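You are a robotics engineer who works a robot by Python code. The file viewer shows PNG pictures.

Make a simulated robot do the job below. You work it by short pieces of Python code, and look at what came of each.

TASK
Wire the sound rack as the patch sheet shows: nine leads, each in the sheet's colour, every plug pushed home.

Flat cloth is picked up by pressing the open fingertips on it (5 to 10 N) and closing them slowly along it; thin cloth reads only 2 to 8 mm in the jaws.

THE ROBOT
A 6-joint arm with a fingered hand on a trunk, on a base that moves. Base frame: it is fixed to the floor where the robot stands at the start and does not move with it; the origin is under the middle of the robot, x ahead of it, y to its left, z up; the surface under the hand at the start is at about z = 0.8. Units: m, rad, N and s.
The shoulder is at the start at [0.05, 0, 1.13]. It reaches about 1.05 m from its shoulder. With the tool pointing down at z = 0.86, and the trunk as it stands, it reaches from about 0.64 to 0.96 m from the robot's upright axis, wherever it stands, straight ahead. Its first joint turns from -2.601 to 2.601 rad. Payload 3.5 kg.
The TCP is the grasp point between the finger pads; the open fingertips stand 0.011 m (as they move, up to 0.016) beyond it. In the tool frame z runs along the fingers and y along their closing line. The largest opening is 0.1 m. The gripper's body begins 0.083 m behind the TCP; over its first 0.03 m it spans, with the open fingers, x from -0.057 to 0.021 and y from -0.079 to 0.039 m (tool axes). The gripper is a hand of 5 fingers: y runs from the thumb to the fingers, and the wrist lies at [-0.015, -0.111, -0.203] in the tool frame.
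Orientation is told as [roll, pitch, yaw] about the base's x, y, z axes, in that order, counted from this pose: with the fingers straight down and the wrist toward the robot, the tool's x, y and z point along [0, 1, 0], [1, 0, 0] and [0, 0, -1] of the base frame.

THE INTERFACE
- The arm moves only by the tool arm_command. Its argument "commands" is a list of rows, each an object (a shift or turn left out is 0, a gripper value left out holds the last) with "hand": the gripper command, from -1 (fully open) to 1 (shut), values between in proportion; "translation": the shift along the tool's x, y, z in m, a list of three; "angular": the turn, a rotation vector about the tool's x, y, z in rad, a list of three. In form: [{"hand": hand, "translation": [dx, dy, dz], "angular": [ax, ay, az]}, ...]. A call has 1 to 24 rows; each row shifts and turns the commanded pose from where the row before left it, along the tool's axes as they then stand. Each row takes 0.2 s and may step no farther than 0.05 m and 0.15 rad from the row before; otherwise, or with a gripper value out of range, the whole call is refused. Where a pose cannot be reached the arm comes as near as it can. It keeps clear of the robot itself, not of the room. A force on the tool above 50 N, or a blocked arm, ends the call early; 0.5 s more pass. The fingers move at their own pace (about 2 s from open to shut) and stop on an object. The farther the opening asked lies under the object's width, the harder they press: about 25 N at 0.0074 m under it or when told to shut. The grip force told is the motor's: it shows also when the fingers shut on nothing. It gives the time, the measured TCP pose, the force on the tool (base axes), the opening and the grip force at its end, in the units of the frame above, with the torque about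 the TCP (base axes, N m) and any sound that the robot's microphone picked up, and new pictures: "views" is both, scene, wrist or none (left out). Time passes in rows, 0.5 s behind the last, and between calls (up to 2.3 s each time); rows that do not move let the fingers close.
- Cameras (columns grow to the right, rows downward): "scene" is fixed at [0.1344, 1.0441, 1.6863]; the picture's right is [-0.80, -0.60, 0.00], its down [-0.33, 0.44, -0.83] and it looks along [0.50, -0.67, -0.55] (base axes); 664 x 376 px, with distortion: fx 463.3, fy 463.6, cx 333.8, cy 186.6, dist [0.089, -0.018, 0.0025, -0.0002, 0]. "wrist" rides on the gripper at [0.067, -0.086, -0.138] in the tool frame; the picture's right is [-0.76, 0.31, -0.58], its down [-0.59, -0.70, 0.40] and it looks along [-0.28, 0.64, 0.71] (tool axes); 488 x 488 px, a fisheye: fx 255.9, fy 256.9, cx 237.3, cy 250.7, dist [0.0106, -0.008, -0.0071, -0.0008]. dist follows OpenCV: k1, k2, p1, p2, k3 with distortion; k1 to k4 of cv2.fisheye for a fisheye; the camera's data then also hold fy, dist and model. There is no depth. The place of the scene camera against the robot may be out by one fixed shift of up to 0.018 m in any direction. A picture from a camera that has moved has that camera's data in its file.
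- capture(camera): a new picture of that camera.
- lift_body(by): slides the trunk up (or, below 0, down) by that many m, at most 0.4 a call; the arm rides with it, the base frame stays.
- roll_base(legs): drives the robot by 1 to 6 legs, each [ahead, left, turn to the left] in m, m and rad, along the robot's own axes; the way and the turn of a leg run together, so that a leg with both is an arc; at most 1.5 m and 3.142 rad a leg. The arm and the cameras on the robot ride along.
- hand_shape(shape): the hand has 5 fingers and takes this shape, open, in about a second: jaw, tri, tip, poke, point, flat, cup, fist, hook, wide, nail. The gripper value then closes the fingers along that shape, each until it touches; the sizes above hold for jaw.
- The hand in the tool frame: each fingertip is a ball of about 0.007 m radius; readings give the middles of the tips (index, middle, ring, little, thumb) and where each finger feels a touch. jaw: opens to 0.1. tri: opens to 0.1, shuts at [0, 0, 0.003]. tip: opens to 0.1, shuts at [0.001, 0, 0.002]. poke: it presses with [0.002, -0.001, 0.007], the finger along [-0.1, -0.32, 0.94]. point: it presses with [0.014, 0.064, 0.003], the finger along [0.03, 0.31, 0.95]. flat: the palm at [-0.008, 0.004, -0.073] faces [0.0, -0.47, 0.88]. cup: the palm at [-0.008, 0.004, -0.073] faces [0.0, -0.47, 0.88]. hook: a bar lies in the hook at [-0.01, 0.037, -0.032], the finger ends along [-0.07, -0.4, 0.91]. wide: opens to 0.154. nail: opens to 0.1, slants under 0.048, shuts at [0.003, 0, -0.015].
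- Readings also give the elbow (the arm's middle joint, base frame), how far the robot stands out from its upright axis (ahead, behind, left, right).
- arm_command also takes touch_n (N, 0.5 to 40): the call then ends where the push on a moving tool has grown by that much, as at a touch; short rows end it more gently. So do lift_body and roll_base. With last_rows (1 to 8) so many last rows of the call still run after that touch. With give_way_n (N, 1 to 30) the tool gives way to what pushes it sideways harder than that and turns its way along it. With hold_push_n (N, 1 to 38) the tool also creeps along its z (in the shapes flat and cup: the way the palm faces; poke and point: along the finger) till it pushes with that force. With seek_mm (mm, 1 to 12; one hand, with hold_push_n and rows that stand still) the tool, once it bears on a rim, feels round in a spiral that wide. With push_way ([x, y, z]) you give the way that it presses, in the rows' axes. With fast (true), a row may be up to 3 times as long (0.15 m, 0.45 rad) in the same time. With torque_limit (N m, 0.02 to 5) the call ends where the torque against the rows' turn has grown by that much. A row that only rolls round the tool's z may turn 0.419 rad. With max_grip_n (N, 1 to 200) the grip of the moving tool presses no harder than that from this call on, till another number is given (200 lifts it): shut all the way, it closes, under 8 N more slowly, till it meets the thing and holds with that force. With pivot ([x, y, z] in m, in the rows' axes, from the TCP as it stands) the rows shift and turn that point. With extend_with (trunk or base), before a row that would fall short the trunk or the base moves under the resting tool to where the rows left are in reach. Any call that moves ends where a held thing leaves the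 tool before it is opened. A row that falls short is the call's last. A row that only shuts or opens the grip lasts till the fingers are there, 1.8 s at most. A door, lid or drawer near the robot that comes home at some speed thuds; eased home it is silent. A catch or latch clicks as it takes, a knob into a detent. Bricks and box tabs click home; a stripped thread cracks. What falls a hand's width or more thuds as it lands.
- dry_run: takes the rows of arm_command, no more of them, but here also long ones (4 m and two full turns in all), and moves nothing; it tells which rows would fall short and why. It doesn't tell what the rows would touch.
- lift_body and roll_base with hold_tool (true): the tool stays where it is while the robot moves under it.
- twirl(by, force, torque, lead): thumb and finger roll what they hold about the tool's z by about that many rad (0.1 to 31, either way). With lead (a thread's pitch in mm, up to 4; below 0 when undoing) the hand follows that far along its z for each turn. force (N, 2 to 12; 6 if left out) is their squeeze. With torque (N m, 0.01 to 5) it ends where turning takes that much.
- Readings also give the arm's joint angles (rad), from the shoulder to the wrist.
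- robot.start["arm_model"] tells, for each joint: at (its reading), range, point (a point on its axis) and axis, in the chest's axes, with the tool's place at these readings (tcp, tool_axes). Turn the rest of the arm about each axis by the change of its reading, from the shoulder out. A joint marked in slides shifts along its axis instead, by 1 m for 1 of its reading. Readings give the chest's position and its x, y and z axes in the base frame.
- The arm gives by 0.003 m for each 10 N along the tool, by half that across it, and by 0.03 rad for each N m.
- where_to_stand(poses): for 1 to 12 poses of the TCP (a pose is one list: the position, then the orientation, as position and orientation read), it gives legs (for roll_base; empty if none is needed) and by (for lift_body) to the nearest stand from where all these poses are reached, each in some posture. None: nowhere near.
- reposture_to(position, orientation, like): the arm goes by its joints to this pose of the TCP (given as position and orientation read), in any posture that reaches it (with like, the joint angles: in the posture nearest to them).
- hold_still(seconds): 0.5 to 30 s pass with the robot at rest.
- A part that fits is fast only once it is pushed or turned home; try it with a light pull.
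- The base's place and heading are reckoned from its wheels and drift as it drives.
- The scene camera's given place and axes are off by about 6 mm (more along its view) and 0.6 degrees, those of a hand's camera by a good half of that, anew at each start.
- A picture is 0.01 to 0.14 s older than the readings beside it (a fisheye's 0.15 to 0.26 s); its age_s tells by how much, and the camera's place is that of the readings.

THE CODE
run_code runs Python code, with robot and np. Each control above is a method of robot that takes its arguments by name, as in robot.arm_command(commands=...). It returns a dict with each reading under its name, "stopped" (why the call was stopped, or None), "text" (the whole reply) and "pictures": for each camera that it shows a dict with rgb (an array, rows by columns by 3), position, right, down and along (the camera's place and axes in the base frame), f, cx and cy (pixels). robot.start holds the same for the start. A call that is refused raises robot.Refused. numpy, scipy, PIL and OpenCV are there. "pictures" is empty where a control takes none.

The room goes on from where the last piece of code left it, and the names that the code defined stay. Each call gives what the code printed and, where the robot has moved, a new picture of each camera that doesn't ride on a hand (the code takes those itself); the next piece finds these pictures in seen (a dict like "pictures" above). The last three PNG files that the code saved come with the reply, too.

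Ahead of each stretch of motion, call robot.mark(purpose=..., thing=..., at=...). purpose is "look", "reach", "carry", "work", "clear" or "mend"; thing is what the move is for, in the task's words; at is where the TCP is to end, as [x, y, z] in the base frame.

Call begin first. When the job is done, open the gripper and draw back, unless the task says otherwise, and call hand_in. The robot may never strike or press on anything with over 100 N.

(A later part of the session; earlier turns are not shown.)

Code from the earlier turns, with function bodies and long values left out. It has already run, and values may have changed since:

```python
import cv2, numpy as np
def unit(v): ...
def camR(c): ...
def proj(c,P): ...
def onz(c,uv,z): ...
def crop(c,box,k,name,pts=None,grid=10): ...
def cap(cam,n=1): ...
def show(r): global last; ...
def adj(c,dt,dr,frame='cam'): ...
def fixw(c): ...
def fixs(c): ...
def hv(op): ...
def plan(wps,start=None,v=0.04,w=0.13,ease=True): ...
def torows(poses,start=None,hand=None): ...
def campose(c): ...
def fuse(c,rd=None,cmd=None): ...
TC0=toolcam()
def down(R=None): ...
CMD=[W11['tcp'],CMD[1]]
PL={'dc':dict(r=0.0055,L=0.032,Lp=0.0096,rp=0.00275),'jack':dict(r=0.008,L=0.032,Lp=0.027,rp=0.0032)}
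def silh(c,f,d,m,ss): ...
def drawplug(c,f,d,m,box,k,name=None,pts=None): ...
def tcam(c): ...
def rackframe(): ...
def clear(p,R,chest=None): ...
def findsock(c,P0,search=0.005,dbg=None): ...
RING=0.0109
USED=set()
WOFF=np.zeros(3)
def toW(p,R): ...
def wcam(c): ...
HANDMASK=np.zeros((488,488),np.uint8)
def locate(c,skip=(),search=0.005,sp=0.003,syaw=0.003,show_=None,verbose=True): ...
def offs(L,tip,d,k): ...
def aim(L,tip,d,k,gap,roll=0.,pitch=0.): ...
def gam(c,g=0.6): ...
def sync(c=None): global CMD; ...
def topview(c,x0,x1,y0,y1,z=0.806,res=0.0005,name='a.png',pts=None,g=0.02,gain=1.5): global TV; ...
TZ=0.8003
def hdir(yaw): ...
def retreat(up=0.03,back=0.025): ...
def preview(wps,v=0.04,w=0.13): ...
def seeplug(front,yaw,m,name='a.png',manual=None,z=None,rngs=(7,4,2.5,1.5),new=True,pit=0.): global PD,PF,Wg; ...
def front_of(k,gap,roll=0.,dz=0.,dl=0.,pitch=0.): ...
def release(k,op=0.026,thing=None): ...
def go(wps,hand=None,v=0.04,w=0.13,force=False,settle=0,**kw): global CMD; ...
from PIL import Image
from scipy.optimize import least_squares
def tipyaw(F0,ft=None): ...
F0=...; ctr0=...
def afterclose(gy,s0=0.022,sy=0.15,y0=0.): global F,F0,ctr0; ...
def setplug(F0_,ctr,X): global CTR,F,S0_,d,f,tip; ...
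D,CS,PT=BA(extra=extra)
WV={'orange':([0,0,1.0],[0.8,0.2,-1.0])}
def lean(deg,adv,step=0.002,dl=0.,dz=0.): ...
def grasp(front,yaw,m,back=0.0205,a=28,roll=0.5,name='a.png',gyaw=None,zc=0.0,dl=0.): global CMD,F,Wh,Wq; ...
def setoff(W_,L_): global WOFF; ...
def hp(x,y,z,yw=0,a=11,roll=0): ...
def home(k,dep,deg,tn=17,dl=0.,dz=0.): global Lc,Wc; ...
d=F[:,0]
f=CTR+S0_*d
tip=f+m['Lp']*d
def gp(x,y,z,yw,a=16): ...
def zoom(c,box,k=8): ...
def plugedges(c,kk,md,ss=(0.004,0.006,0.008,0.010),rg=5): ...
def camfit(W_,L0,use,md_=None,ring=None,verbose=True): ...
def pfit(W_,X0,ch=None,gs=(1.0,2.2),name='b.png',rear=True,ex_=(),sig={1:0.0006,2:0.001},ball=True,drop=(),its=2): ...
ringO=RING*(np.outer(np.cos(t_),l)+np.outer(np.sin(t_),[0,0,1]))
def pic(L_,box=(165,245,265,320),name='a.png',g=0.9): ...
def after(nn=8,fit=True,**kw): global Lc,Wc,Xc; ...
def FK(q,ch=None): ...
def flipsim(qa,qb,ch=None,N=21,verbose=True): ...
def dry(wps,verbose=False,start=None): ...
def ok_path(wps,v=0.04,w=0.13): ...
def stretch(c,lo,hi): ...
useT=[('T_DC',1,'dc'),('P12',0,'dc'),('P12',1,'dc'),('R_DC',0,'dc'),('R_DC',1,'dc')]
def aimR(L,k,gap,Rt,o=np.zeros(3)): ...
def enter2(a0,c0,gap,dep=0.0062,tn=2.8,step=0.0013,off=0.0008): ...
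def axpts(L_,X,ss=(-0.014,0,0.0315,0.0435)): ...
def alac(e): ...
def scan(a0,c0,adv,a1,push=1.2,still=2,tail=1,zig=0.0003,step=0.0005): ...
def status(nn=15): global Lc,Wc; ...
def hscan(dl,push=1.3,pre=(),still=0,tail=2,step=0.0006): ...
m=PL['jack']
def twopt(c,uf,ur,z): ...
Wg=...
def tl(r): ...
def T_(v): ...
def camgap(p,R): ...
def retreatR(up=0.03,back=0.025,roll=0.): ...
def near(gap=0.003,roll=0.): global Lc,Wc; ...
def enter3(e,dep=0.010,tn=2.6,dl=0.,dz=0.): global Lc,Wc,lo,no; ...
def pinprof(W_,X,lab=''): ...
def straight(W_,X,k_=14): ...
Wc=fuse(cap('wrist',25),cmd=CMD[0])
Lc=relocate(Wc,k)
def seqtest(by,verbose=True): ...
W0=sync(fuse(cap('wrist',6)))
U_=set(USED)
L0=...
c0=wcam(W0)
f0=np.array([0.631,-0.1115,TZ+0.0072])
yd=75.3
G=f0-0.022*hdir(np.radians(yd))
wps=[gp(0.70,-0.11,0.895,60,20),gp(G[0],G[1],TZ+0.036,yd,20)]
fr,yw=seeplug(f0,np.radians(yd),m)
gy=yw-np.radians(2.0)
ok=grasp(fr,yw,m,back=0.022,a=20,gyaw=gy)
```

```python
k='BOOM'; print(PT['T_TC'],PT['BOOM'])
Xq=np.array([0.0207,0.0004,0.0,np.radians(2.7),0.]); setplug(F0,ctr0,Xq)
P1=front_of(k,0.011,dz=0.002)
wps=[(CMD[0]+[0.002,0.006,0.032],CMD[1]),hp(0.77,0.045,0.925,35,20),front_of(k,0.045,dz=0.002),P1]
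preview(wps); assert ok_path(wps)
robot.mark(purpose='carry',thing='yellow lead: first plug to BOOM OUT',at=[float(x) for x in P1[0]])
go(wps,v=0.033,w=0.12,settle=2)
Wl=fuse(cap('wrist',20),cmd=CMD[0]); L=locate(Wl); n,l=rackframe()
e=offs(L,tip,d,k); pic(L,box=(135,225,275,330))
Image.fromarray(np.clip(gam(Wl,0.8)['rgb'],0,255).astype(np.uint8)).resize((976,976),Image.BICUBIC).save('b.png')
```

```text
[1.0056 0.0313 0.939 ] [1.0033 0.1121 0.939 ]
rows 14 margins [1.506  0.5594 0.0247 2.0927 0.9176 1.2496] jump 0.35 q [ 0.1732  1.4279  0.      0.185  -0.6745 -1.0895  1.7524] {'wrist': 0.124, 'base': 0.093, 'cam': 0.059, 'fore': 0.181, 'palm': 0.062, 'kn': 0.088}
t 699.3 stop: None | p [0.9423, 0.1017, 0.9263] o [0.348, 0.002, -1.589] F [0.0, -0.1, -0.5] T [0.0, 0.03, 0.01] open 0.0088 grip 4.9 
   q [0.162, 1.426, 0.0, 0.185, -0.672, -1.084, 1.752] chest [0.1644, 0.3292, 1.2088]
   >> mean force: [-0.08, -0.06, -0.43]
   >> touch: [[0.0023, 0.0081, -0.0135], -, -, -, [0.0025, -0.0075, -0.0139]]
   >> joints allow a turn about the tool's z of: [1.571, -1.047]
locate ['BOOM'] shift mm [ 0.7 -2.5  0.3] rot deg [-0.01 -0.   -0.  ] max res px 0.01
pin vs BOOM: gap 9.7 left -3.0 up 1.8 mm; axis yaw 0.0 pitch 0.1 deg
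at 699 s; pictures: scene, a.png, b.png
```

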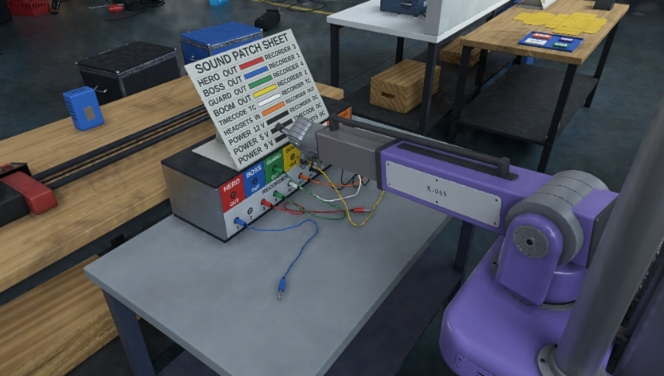

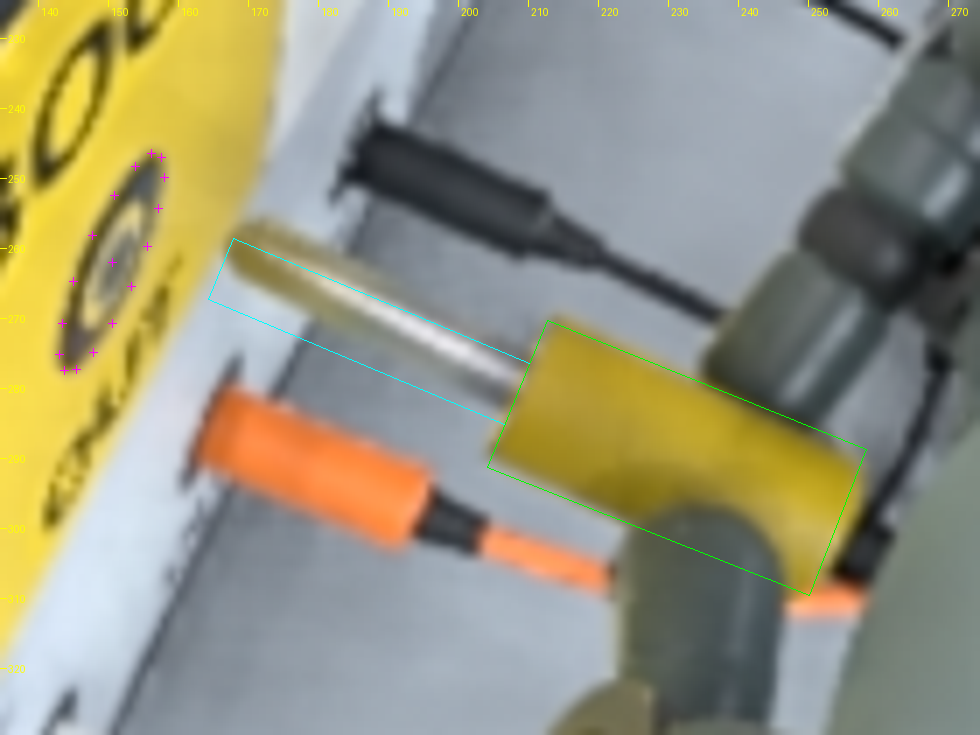

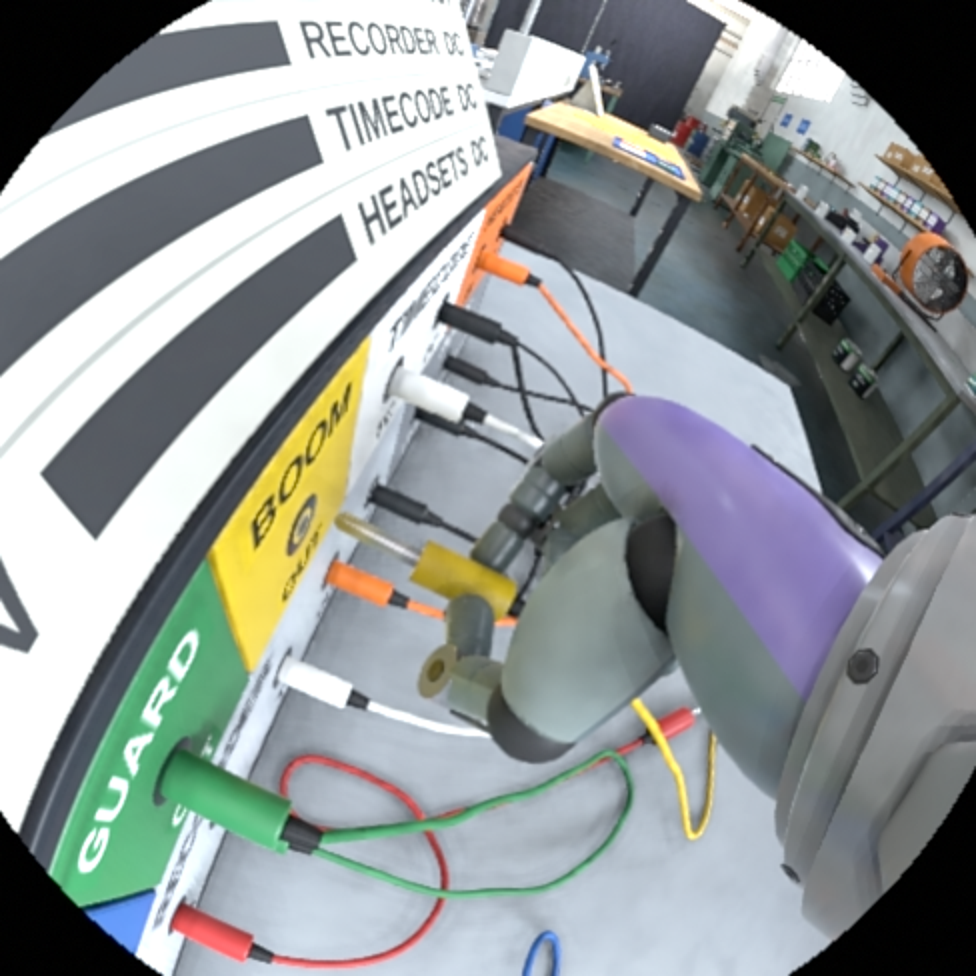

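```python
print(useT)
X0=np.array([0.0207,0.0002,0.0,np.radians(1.2),np.radians(1.5)]); res_=[]
for ch in ([0,0,1.0],[0.5,0.5,-1.0],None):
    print('ch',ch); res_+=pfit(Wl,X0,ch=ch,name='b.png' if ch==[0,0,1.0] else None)
print('tip line',np.degrees(tipyaw(F0)))
use=[('GUARD',0,'jack'),('GUARD',1,'jack'),('T_TC',0,'mini'),('T_TC',1,'mini'),('R_OUT',0,'mini'),('R_OUT',1,'mini'),('R_DC',0,'dc'),('R_DC',1,'dc'),('R_TC',0,'mini'),('R_TC',1,'mini'),('T_DC',0,'dc'),('T_DC',1,'dc'),('H_IN',0,'mini'),('H_IN',1,'mini'),('R3',0,'jack'),('R3',1,'jack')]
try: L2=camfit(Wl,L,use)
except Exception as ex: print('ERR',ex)
U_=set(USED); USED.clear()
try: L3=locate(Wl,search=0.003,show_='c.png')
finally: USED.update(U_)
```

```text
[('T_DC', 1, 'dc'), ('P12', 0, 'dc'), ('P12', 1, 'dc'), ('R_DC', 0, 'dc'), ('R_DC', 1, 'dc')]
ch [0, 0, 1.0]
s 20.8 left 0.1 up -1.3 yaw -0.2±0.7 pitch 1.6±1.1 r 7.20 L 31.70 sg 1.11 sh 0.30 Lp 29.50 rp 3.00 rms 4.10
    g 1.0 tip left -0.2 up 0.2
s 21.0 left 0.8 up -0.2 yaw 0.6±0.8 pitch 3.2±1.2 r 7.20 L 31.70 sg 1.05 sh 0.30 Lp 29.50 rp 3.00 rms 2.80
    g 2.2 tip left 1.4 up 2.6
ch [0.5, 0.5, -1.0]
s 20.7 left -0.8 up -2.9 yaw -0.0±0.3 pitch 3.0±0.5 r 7.20 L 31.70 sg 1.51 sh 0.30 Lp 29.50 rp 3.00 rms 2.15
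    g 1.0 tip left -0.9 up -0.3
s 21.1 left 0.1 up -1.0 yaw -1.0±0.7 pitch 1.4±1.2 r 7.20 L 31.70 sg 1.19 sh 0.30 Lp 29.50 rp 3.00 rms 3.66
    g 2.2 tip left -0.9 up 0.2
ch None
s 21.0 left 0.5 up -0.2 yaw 1.2±0.8 pitch 3.2±1.3 r 7.20 L 31.70 sg 0.88 sh 0.30 Lp 29.50 rp 3.00 rms 3.26
    g 1.0 tip left 1.6 up 2.6
s 21.0 left 0.1 up -0.8 yaw 1.1±0.5 pitch 1.6±0.8 r 7.20 L 31.70 sg 0.72 sh 0.30 Lp 29.50 rp 3.00 rms 3.71
    g 2.2 tip left 1.1 up 0.7
tip line 2.738321277365445
camfit left -0.5 up -1.1 mm roll -0.6 mrad [-0.13 -0.08  0.17 -4.38 -2.44  0.75  0.14  0.33 -2.15 -2.17  0.21  0.1   0.24  4.49  0.79 -0.04]
locate ['GUARD', 'BOOM', 'T_TC'] shift mm [ 1.  -3.2 -0.8] rot deg [-0.02 -0.   -0.02] max res px 0.09
at 699 s; pictures: b.png, c.png
```

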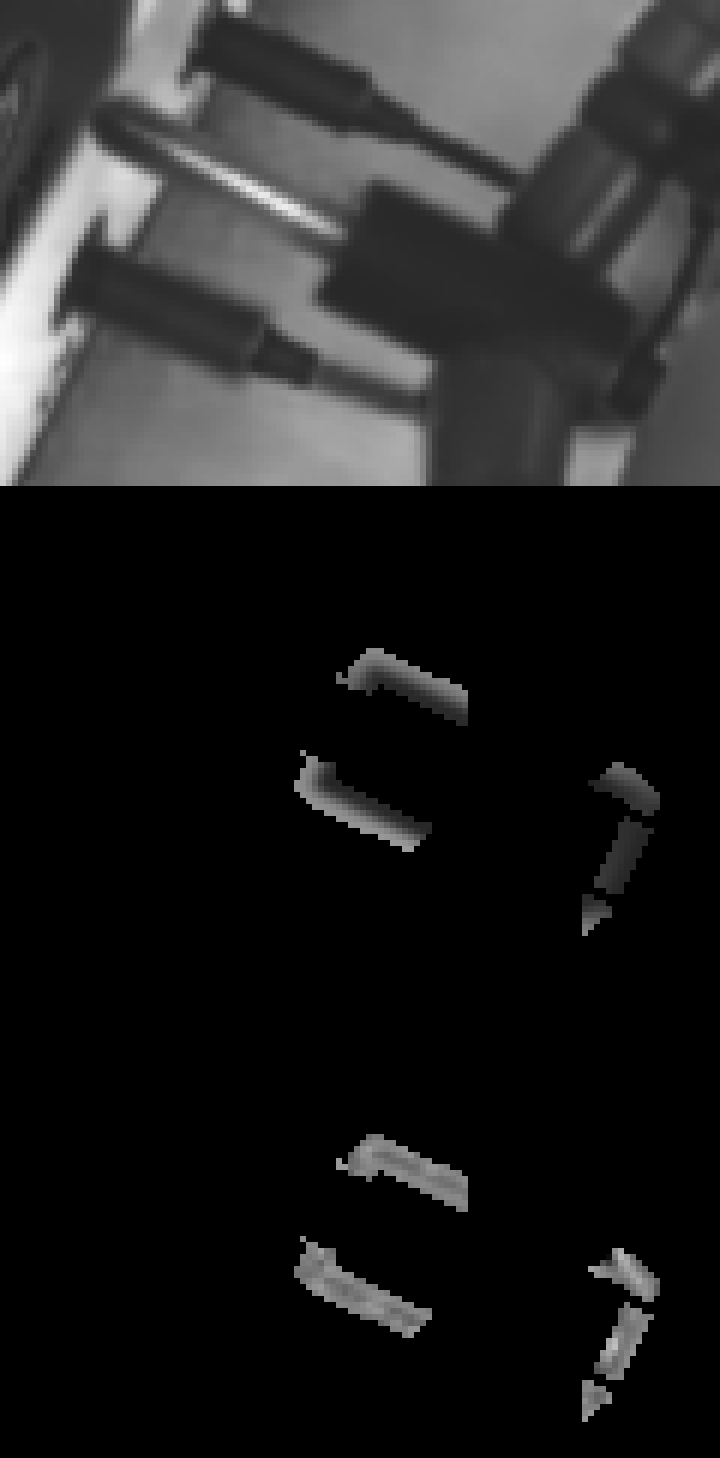

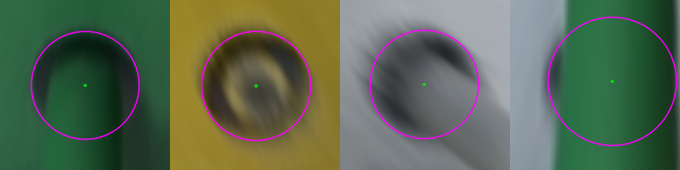

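```python
def loc2(W_,skip=(),search=0.003,verbose=True):
    U_=set(USED); USED.clear()
    try: return locate(W_,skip=list(skip),search=search,verbose=verbose)
    finally: USED.update(U_)
L=L3; setoff(Wl,L)
X=np.array([0.0209,0.0002,-0.0005,np.radians(0.8),np.radians(2.45)]); setplug(F0,ctr0,X); offs(L,tip,d,k)
def near(gap=0.003,roll=0.,skip=()):
    global Wc,Lc
    a1=aim(L,tip,d,k,gap,roll); ps=plan([a1],v=0.004,w=0.04,ease=False)
    show(robot.arm_command(commands=torows(ps))); sync()
    Wc=fuse(cap('wrist',20),cmd=CMD[0]); Lc=loc2(Wc,skip); e=offs(Lc,tip,d,k); pic(Lc,box=(150,240,270,320),g=0.8); return e
robot.mark(purpose='work',thing='yellow lead: plug into BOOM OUT',at=[float(x) for x in aim(L,tip,d,k,-m['Lp'])[0]])
e=near(skip=['R4'])
for ch in ([0,0,1.0],None): pfit(Wc,X,ch=ch,name=None)
try: L2=camfit(Wc,Lc,[u for u in use if u[0] not in ('R_TC','T_TC')]); offs(L2,tip,d,k)
except Exception as ex: print('ERR',ex)
```

```text
WOFF [0.0037 0.0046 0.0034] dz -0.0007686219433673536
pin vs BOOM: gap 9.3 left -5.6 up 2.4 mm; axis yaw -1.9 pitch 2.5 deg
t 700.1 stop: None | p [0.9473, 0.1043, 0.9259] o [0.304, 0.007, -1.561] F [-0.9, 0.1, -0.1] T [0.04, -0.03, 0.01] open 0.0088 grip 4.9 
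   q [0.157, 1.433, 0.0, 0.194, -0.653, -1.11, 1.695] chest [0.1644, 0.3292, 1.2088]
   >> touch: [[0.0031, 0.0081, -0.0147], -, -, -, [0.0024, -0.0068, -0.0147]]
   >> joints allow a turn about the tool's z of: [1.745, -1.047]
no sockets
pin vs BOOM: gap 2.9 left -0.9 up 0.5 mm; axis yaw -0.1 pitch -0.1 deg
s 20.9 left -0.2 up -1.5 yaw 0.3±1.0 pitch 2.4±1.6 r 7.20 L 31.70 sg 1.08 sh 0.30 Lp 29.50 rp 3.00 rms 6.47
    g 1.0 tip left 0.1 up 0.6
s 20.7 left 0.4 up -0.7 yaw 5.7±0.9 pitch 12.0±1.3 r 7.20 L 31.70 sg 0.99 sh 0.30 Lp 29.50 rp 3.00 rms 5.02
    g 2.2 tip left 5.4 up 9.8
s 21.0 left 0.4 up -0.1 yaw 1.5±0.8 pitch 2.8±0.8 r 7.20 L 31.70 sg 0.76 sh 0.30 Lp 29.50 rp 3.00 rms 5.69
    g 1.0 tip left 1.7 up 2.4
s 21.0 left 0.3 up -1.3 yaw -0.2±0.7 pitch 2.3±1.1 r 7.20 L 31.70 sg 0.80 sh 0.30 Lp 29.50 rp 3.00 rms 5.74
    g 2.2 tip left 0.1 up 0.7
camfit left -0.0 up 0.5 mm roll 5.1 mrad [-5.03 -1.8  -5.61  6.03  0.47  0.21  0.68 -0.18  0.12  0.35  0.83 -0.02]
pin vs BOOM: gap 2.9 left -0.2 up 0.5 mm; axis yaw -0.1 pitch -0.1 deg
at 700 s; pictures: scene, a.png
```

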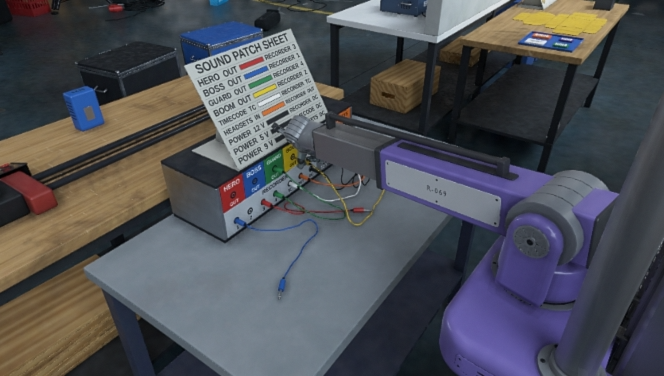

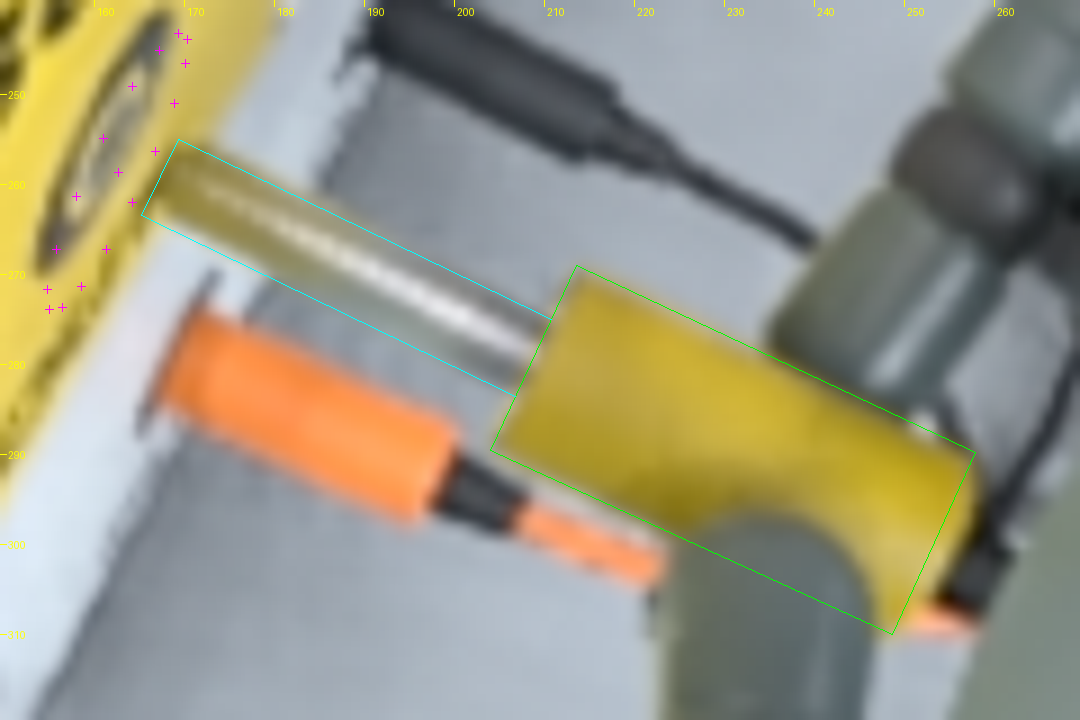

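```python
def settool(c):
    t_=fixw(TC0); c['R']=camR(c).T@camR(t_); c['tcp']=c['position']-c['R']@t_['position']; return c
def ringfit(c,kk,uv0,verbose=True):
    """image centre of a socket ring seen at a grazing angle; uv0 is a first guess"""
    v=unit(onz(c,uv0,PT[kk][2])[0]-c['position']); dist=np.linalg.norm(PT[kk]-c['position']); sh=PT[kk]-(c['position']+v*dist)
    c2=adj(c,sh,np.zeros(3),'w'); dbg=[]; P_,uv,r_,sc,mad=findsock(c2,PT[kk],0.002,dbg)
    if verbose: print(kk,uv.round(2),'r %.1f score %.2f'%(r_*1e3,sc))
    return uv,dbg[0]
c0=wcam(Wc); uvB,im=ringfit(c0,'BOOM',(161.1,255.5))
ks=['GUARD','BOOM','T_TC','R_OUT','R_DC','R_TC','T_DC','R3','R4','H_IN']
crop(gam(Wc,0.9),(70,130,260,480),3,'a.png',proj(c0,np.vstack([PT[q]+ringO[::2] for q in ks])))
Image.fromarray(im).resize((510,510)).save('b.png')
print(last['position'],last['orientation'],Wc['tcp'],campose(Wc)[0])
```

```text
BOOM [161.16 255.38] r 10.8 score 0.35
[0.9473, 0.1043, 0.9259] [0.304, 0.007, -1.561] [0.948  0.1046 0.926 ] [0.948  0.1046 0.926 ]
at 700 s; pictures: a.png, b.png
```

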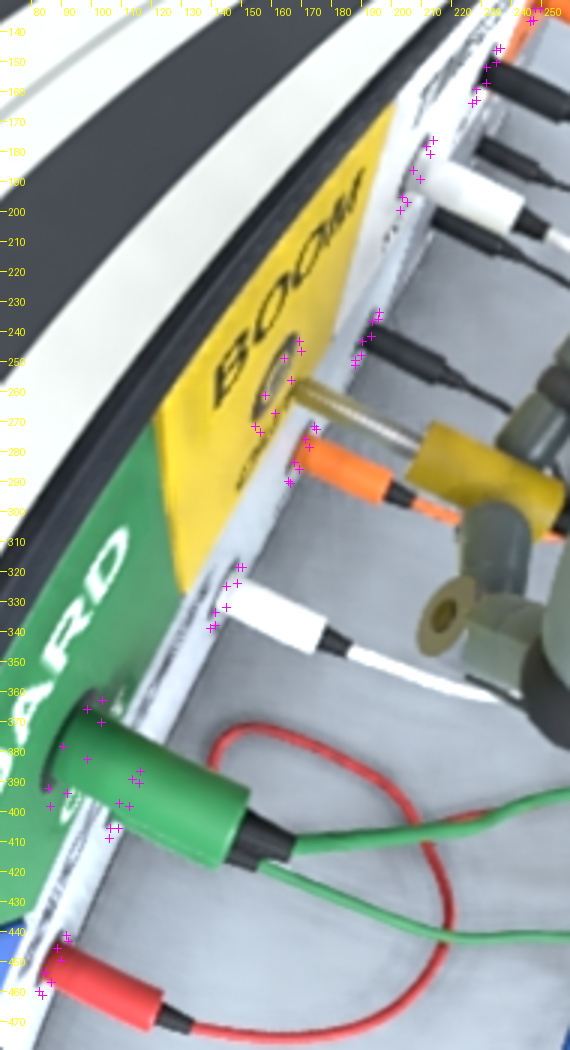

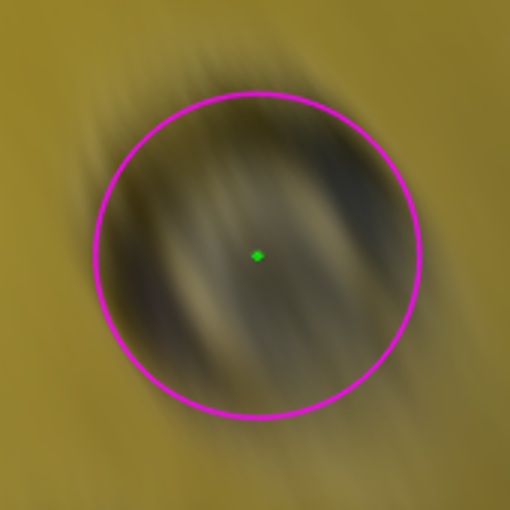

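```python
def loc3(W_,guess,ks,usep=(),verbose=True):
    """camera from grazing rings; guess: {name:uv} for at least one ring"""
    c0=wcam(W_); obs={}; ims=[]
    def solve(obs,E=None):
        def res(x):
            c=adj(c0,x[:3],x[3:],'w'); r=[((proj(c,[PT[q] for q in obs])-np.array(list(obs.values())))/0.25).ravel(),x[:3]/[0.003,0.003,0.001],x[3:]/0.003]
            if E:
                for kk,sd,ty in usep:
                    P=silh(c,PT[kk],n,PL[ty],np.array([0.007]))[sd]; r.append([(proj(c,P)[0]-E[kk][sd][0])@E[kk][sd][1]/0.35])
            return np.concatenate(r)
        s=least_squares(res,np.zeros(6),x_scale=0.001,loss='cauchy' if E else 'soft_l1'); return s,adj(c0,s.x[:3],s.x[3:],'w')
    for q,u in guess.items(): obs[q],im=ringfit(c0,q,u,verbose); ims.append(im)
    s,c=solve(obs)
    for q in ks:
        dbg=[]; P_,uv,r_,sc,mad=findsock(c,PT[q],0.0025,dbg); ims+=dbg
        if verbose: print(q,uv.round(2),'r %.1f score %.2f'%(r_*1e3,sc))
        if sc>0.12 and abs(r_-RING)<0.0008: obs[q]=uv
    s,c=solve(obs)
    if verbose: print('rings: shift',(s.x[:3]*1e3).round(1),'rot',np.degrees(s.x[3:]).round(2),(s.fun[:2*len(obs)]*0.25).round(2))
    if usep:
        E={kk:plugedges(c,kk,PL[ty],rg=2.5) for kk,sd,ty in usep}; s,c=solve(obs,E)
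        if verbose: print('+plugs: shift',(s.x[:3]*1e3).round(1),'rot',np.degrees(s.x[3:]).round(2),(s.fun[-len(usep):]*0.35).round(2))
    Image.fromarray(np.hstack(ims)).save('b.png'); c=settool(c); c['obs']=list(obs.items()); return c
usep=[('GUARD',0,'jack'),('GUARD',1,'jack'),('R_OUT',0,'mini'),('R_OUT',1,'mini'),('R_DC',0,'dc'),('R_DC',1,'dc'),('T_DC',0,'dc'),('T_DC',1,'dc'),('R3',0,'jack'),('R3',1,'jack'),('H_IN',0,'mini')]
Lc=loc3(Wc,{'BOOM':(161.1,255.5)},['GUARD','T_TC'],usep); e=offs(Lc,tip,d,k); pic(Lc,box=(145,235,270,320),g=0.8)
```

```text
BOOM [161.16 255.38] r 10.8 score 0.35
GUARD [ 92.78 376.51] r 11.0 score 0.31
T_TC [207.45 184.98] r 10.5 score 0.23
rings: shift [-1.8  0.9 -0.6] rot [ 0.18  0.02 -0.  ] [ 0.03 -0.2  -0.    0.05 -0.04  0.22]
+plugs: shift [-1.9  1.2 -0.4] rot [0.07 0.02 0.03] [ 0.02 -0.44 -2.12 -2.49  0.02  0.58  0.22  0.22  0.65  0.09  0.01]
pin vs BOOM: gap 4.7 left 0.6 up -0.1 mm; axis yaw -0.1 pitch -0.1 deg
at 700 s; pictures: b.png, a.png
```

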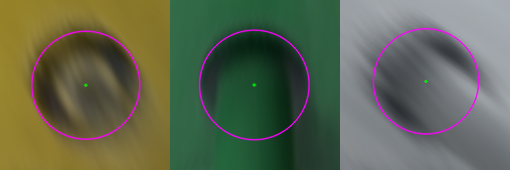

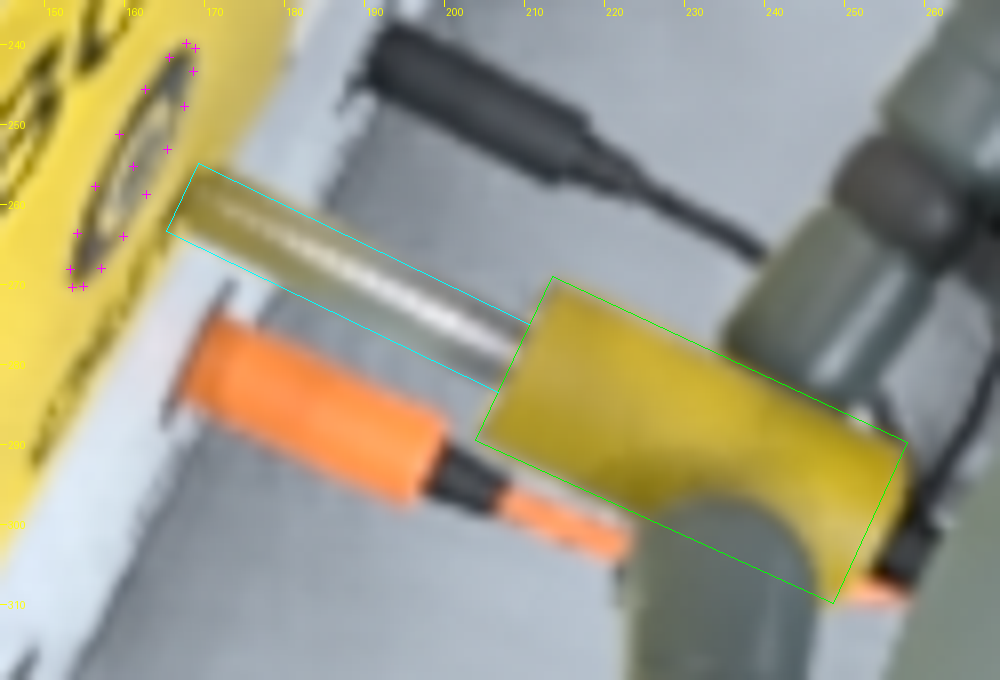

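```python
L=Lc; Wl=Wc
e=enter3(e,tn=2.4,dl=0.0002,dz=-0.0001)
Image.fromarray(zoom(gam(Wc,0.8),(145,235,205,295),16)).save('b.png')
```

```text
t 703.1 stop: None | p [0.9623, 0.1058, 0.9259] o [0.304, 0.007, -1.561] F [-1.4, -0.4, -0.3] T [-0.02, -0.02, 0.0] open 0.009 grip 4.6 
   q [0.155, 1.438, 0.0, 0.208, -0.651, -1.115, 1.693] chest [0.1643, 0.3293, 1.2088]
   >> touch: [[0.003, 0.0073, -0.0141], -, -, -, [0.0019, -0.007, -0.0139]]
   >> joints allow a turn about the tool's z of: [1.396, -1.047]
no sockets
pin vs BOOM: gap -10.1 left 0.4 up 0.1 mm; axis yaw -0.2 pitch -0.0 deg
at 703 s; pictures: scene, a.png, b.png
```

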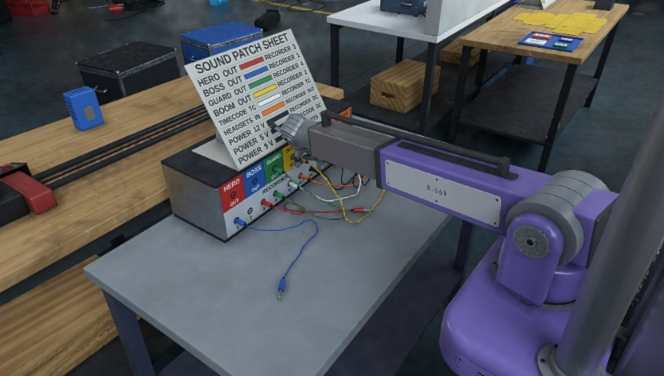

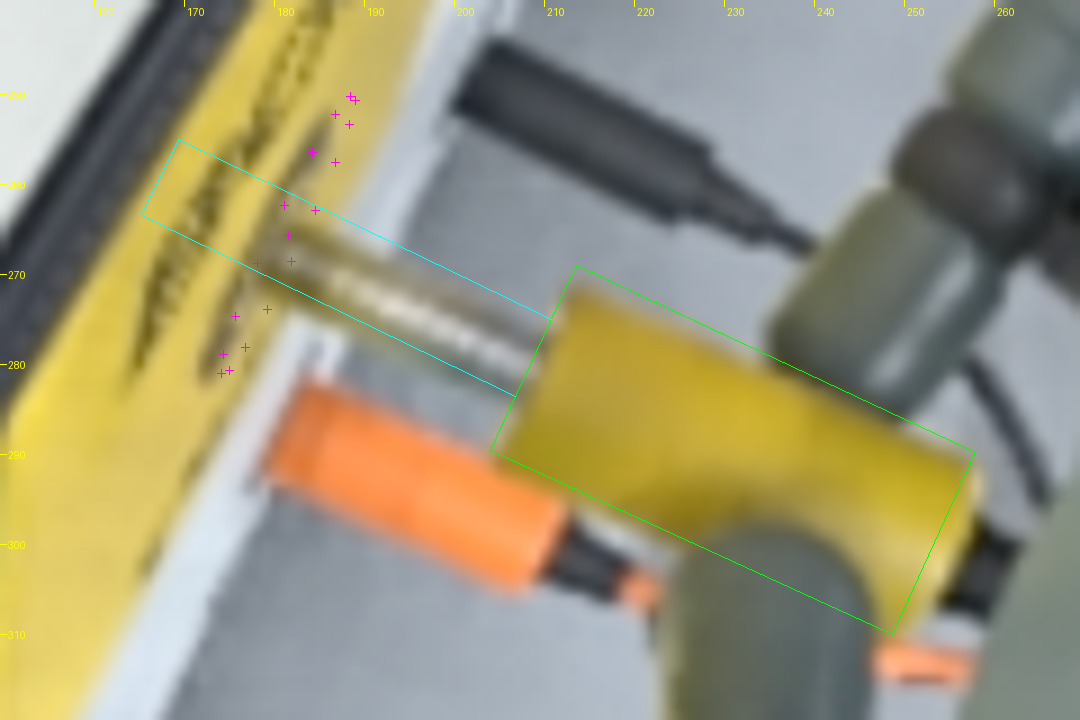

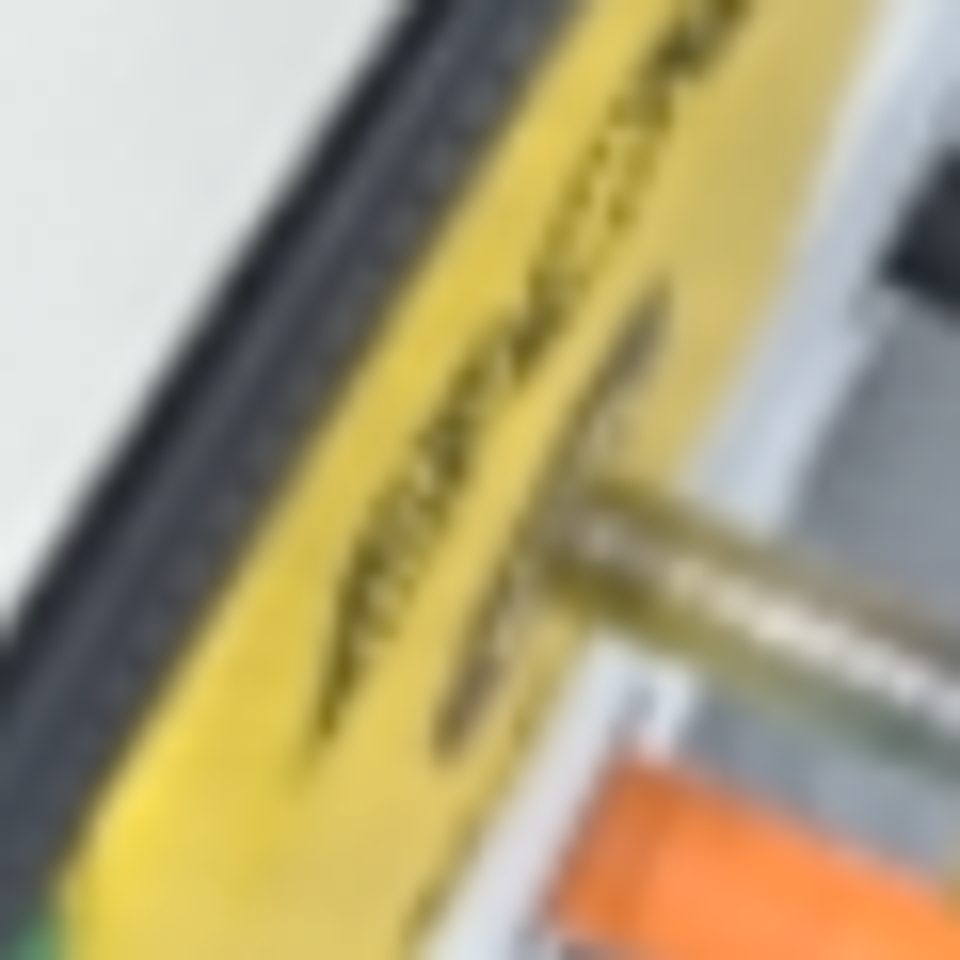

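```python
dep=0.0095
ps=lean(5,m['Lp']-dep+0.004); print({a:round(b*1e3,1) for a,b in clear(*toW(*ps[-1])).items()})
ok=home(k,dep,5,tn=18,dl=0.0005,dz=-0.0005); print(ok)
```

```text
{'wrist': np.float64(90.6), 'base': np.float64(58.0), 'cam': np.float64(26.8), 'fore': np.float64(147.8), 'palm': np.float64(18.5), 'kn': np.float64(42.3)}
t 706.8 stop: None | p [0.9891, 0.106, 0.9277] o [0.392, 0.004, -1.563] F [-13.8, 1.7, 0.9] T [0.0, -0.17, -0.02] open 0.0088 grip 10.9 
   q [0.15, 1.429, 0.0, 0.222, -0.674, -1.045, 1.768] chest [0.1622, 0.329, 1.2068]
   >> touch: [[0.0038, 0.0065, -0.0152], -, -, -, [0.0015, -0.0066, -0.0132]]
   >> joints allow a turn about the tool's z of: [1.222, -0.873]
   >> heard: snap
no sockets
True
at 707 s; pictures: scene, a.png
```

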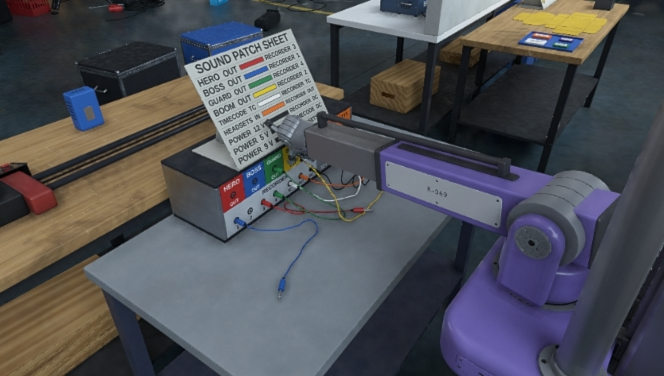

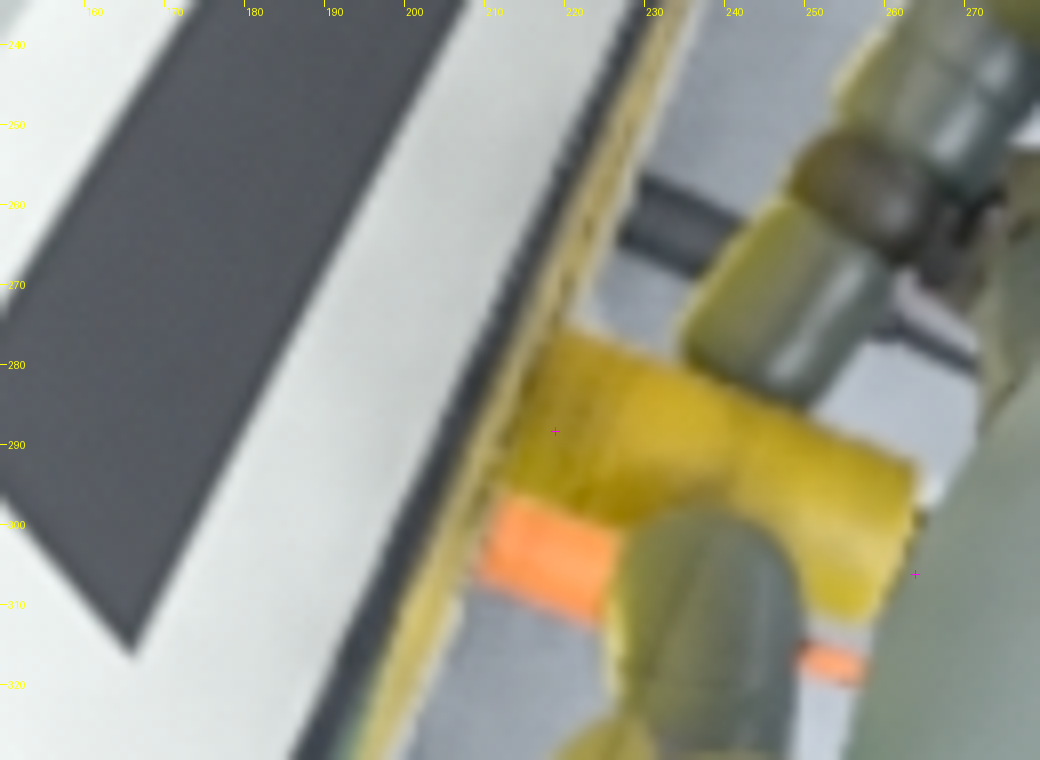

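```python
WOFF=np.array([0.0025,0.006,0.0035])
release(k,op=0.023,thing='yellow plug in BOOM OUT')
S=fixs(cap('scene',8)); Wx=fuse(cap('wrist',4),cmd=CMD[0])
Image.fromarray(zoom(S,(280,140,440,240),7)).save('a.png')
Image.fromarray(np.clip(gam(Wx,0.8)['rgb'],0,255).astype(np.uint8)).resize((976,976),Image.BICUBIC).save('b.png')
```

```text
t 708.5 stop: None | p [0.9897, 0.1048, 0.9266] o [0.389, 0.003, -1.563] F [-0.2, 0.6, 2.6] T [0.04, 0.03, 0.01] open 0.0246 grip 0.1 
   q [0.15, 1.429, 0.0, 0.22, -0.672, -1.047, 1.763] chest [0.164, 0.329, 1.2084]
   >> touch: [-, [-0.0101, 0.002, -0.0254], -, -, -]
   >> joints allow a turn about the tool's z of: [1.222, -0.873]
at 709 s; pictures: scene, a.png, b.png
```

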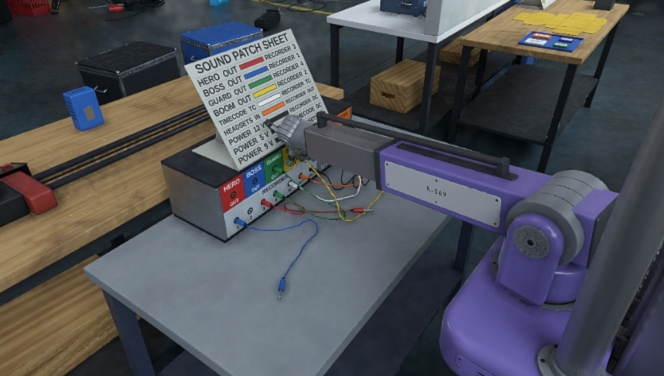

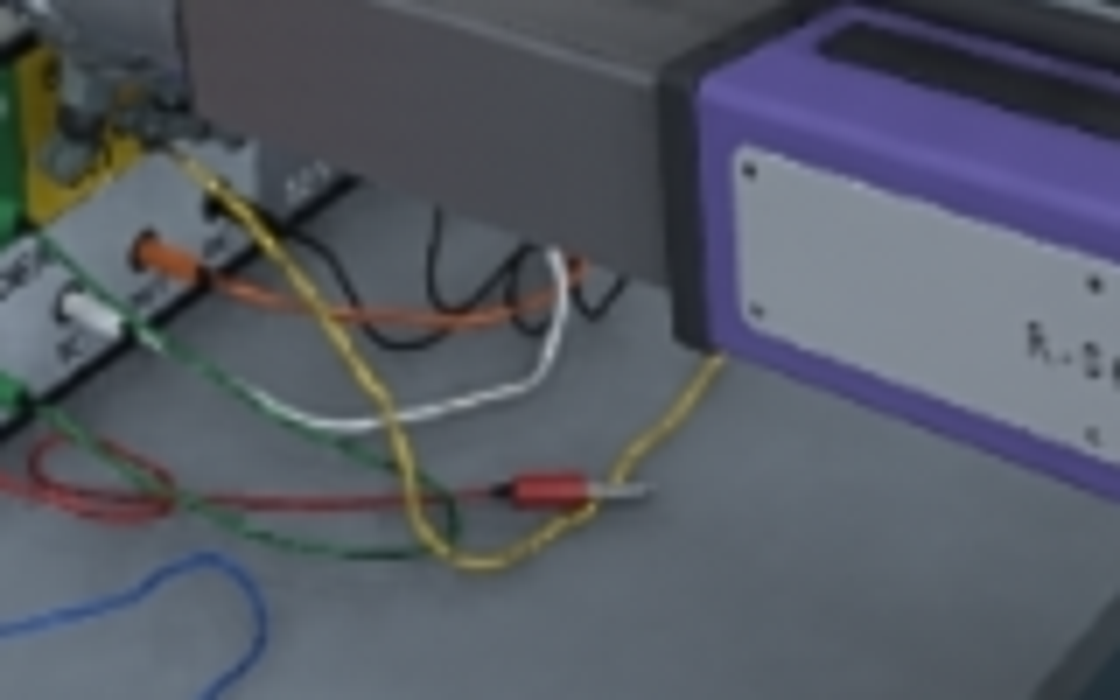

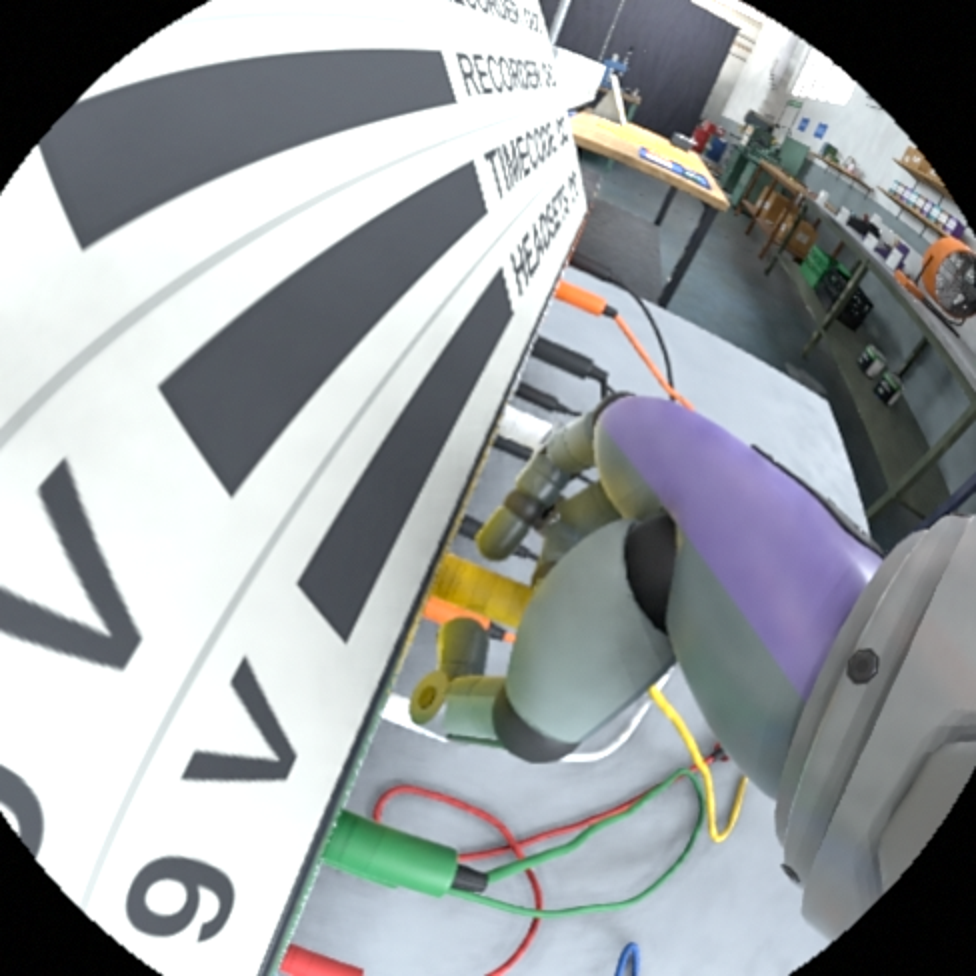

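```python
pts=[(430,545),(480,567),(540,540),(592,510),(625,460),(680,410),(722,360)]
for u in pts: print(u,onz(S,(280+u[0]/7-0.5,140+u[1]/7-0.5),TZ+0.002)[0])
reg=np.array([[x,y,0.807] for x in (0.70,0.75,0.80) for y in (-0.05,-0.10,-0.15)])
def vis(P,pts):
    p,R=toW(*P); t_=fixw(TC0); c=dict(t_); c['position']=p+R@t_['position']
    for a in ('right','down','along'): c[a]=R@t_[a]
    uv=proj(c,pts); ok=[bool(3<u[0]<484 and 3<u[1]<484 and np.hypot(u[0]-237,u[1]-250)<268 and not HANDMASK[int(u[1]),int(u[0])]) for u in uv]; return ok,uv
for x,y,z,yw in [(0.86,0.08,0.97,-20),(0.84,0.06,0.96,-40),(0.82,0.04,0.95,-55),(0.80,0.02,0.94,-60),(0.80,0.04,0.96,-70),(0.76,0.04,0.95,-40),(0.74,0.0,0.95,-20)]:
    ok,uv=vis(hp(x,y,z,yw,20),reg); print(x,y,z,yw,np.array(ok).astype(int),uv[4].round(0))
```

```text
(430, 545) [0.8    0.1287 0.8023]
(480, 567) [0.7736 0.1281 0.8023]
(540, 540) [0.7637 0.0968 0.8023]
(592, 510) [0.7577 0.0652 0.8023]
(625, 460) [0.7667 0.0252 0.8023]
(680, 410) [ 0.7681 -0.0226  0.8023]
(722, 360) [ 0.7743 -0.0689  0.8023]
0.86 0.08 0.97 -20 [0 0 0 0 0 0 0 1 1] [270. 246.]
0.84 0.06 0.96 -40 [0 0 1 0 1 1 0 1 1] [225. 234.]
0.82 0.04 0.95 -55 [0 1 1 0 1 1 1 1 1] [191. 238.]
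0.8 0.02 0.94 -60 [0 1 1 0 1 1 1 1 1] [178. 249.]
0.8 0.04 0.96 -70 [1 1 1 1 1 1 1 1 1] [151. 252.]
0.76 0.04 0.95 -40 [0 1 1 1 1 1 1 1 1] [178. 247.]
0.74 0.0 0.95 -20 [0 0 1 0 0 1 1 1 1] [197. 272.]
at 709 s; pictures: none, as the robot has not moved
```

```python
wps=[retreat(0.034,0.018),hp(0.80,0.0,0.94,-55,20)]
preview(wps); assert ok_path(wps)
robot.mark(purpose='reach',thing='yellow lead: second plug',at=[0.775,-0.12,0.82])
go(wps,hand=hv(0.023),settle=1)
W0=fuse(cap('wrist',5),cmd=CMD[0]); c0=wcam(W0)
Image.fromarray(np.clip(gam(W0,0.8)['rgb'],0,255).astype(np.uint8)).resize((976,976),Image.BICUBIC).save('b.png')
topview(c0,0.64,0.90,-0.24,0.04,z=TZ+0.005,res=0.0003,name='a.png',gain=1.1)
```

```text
rows 10 margins [2.2507 0.7623 0.1196 2.1316 0.4001 0.6249] jump 0.10 q [ 0.3149  1.4255  0.      0.188  -0.7013 -1.607   2.377 ] {'wrist': 0.123, 'base': 0.092, 'cam': 0.06, 'fore': 0.178, 'palm': 0.05, 'kn': 0.07}
t 711.0 stop: None | p [0.7977, -0.0066, 0.9261] o [0.351, -0.001, -2.529] F [0.5, 0.2, 0.3] T [0.0, 0.01, 0.0] open 0.0224 grip 0.0 
   q [0.298, 1.426, 0.0, 0.187, -0.703, -1.604, 2.381] chest [0.1641, 0.3286, 1.2083]
   >> joints allow a turn about the tool's z of: [0.698, -1.92]
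at 711 s; pictures: scene, b.png, a.png
```

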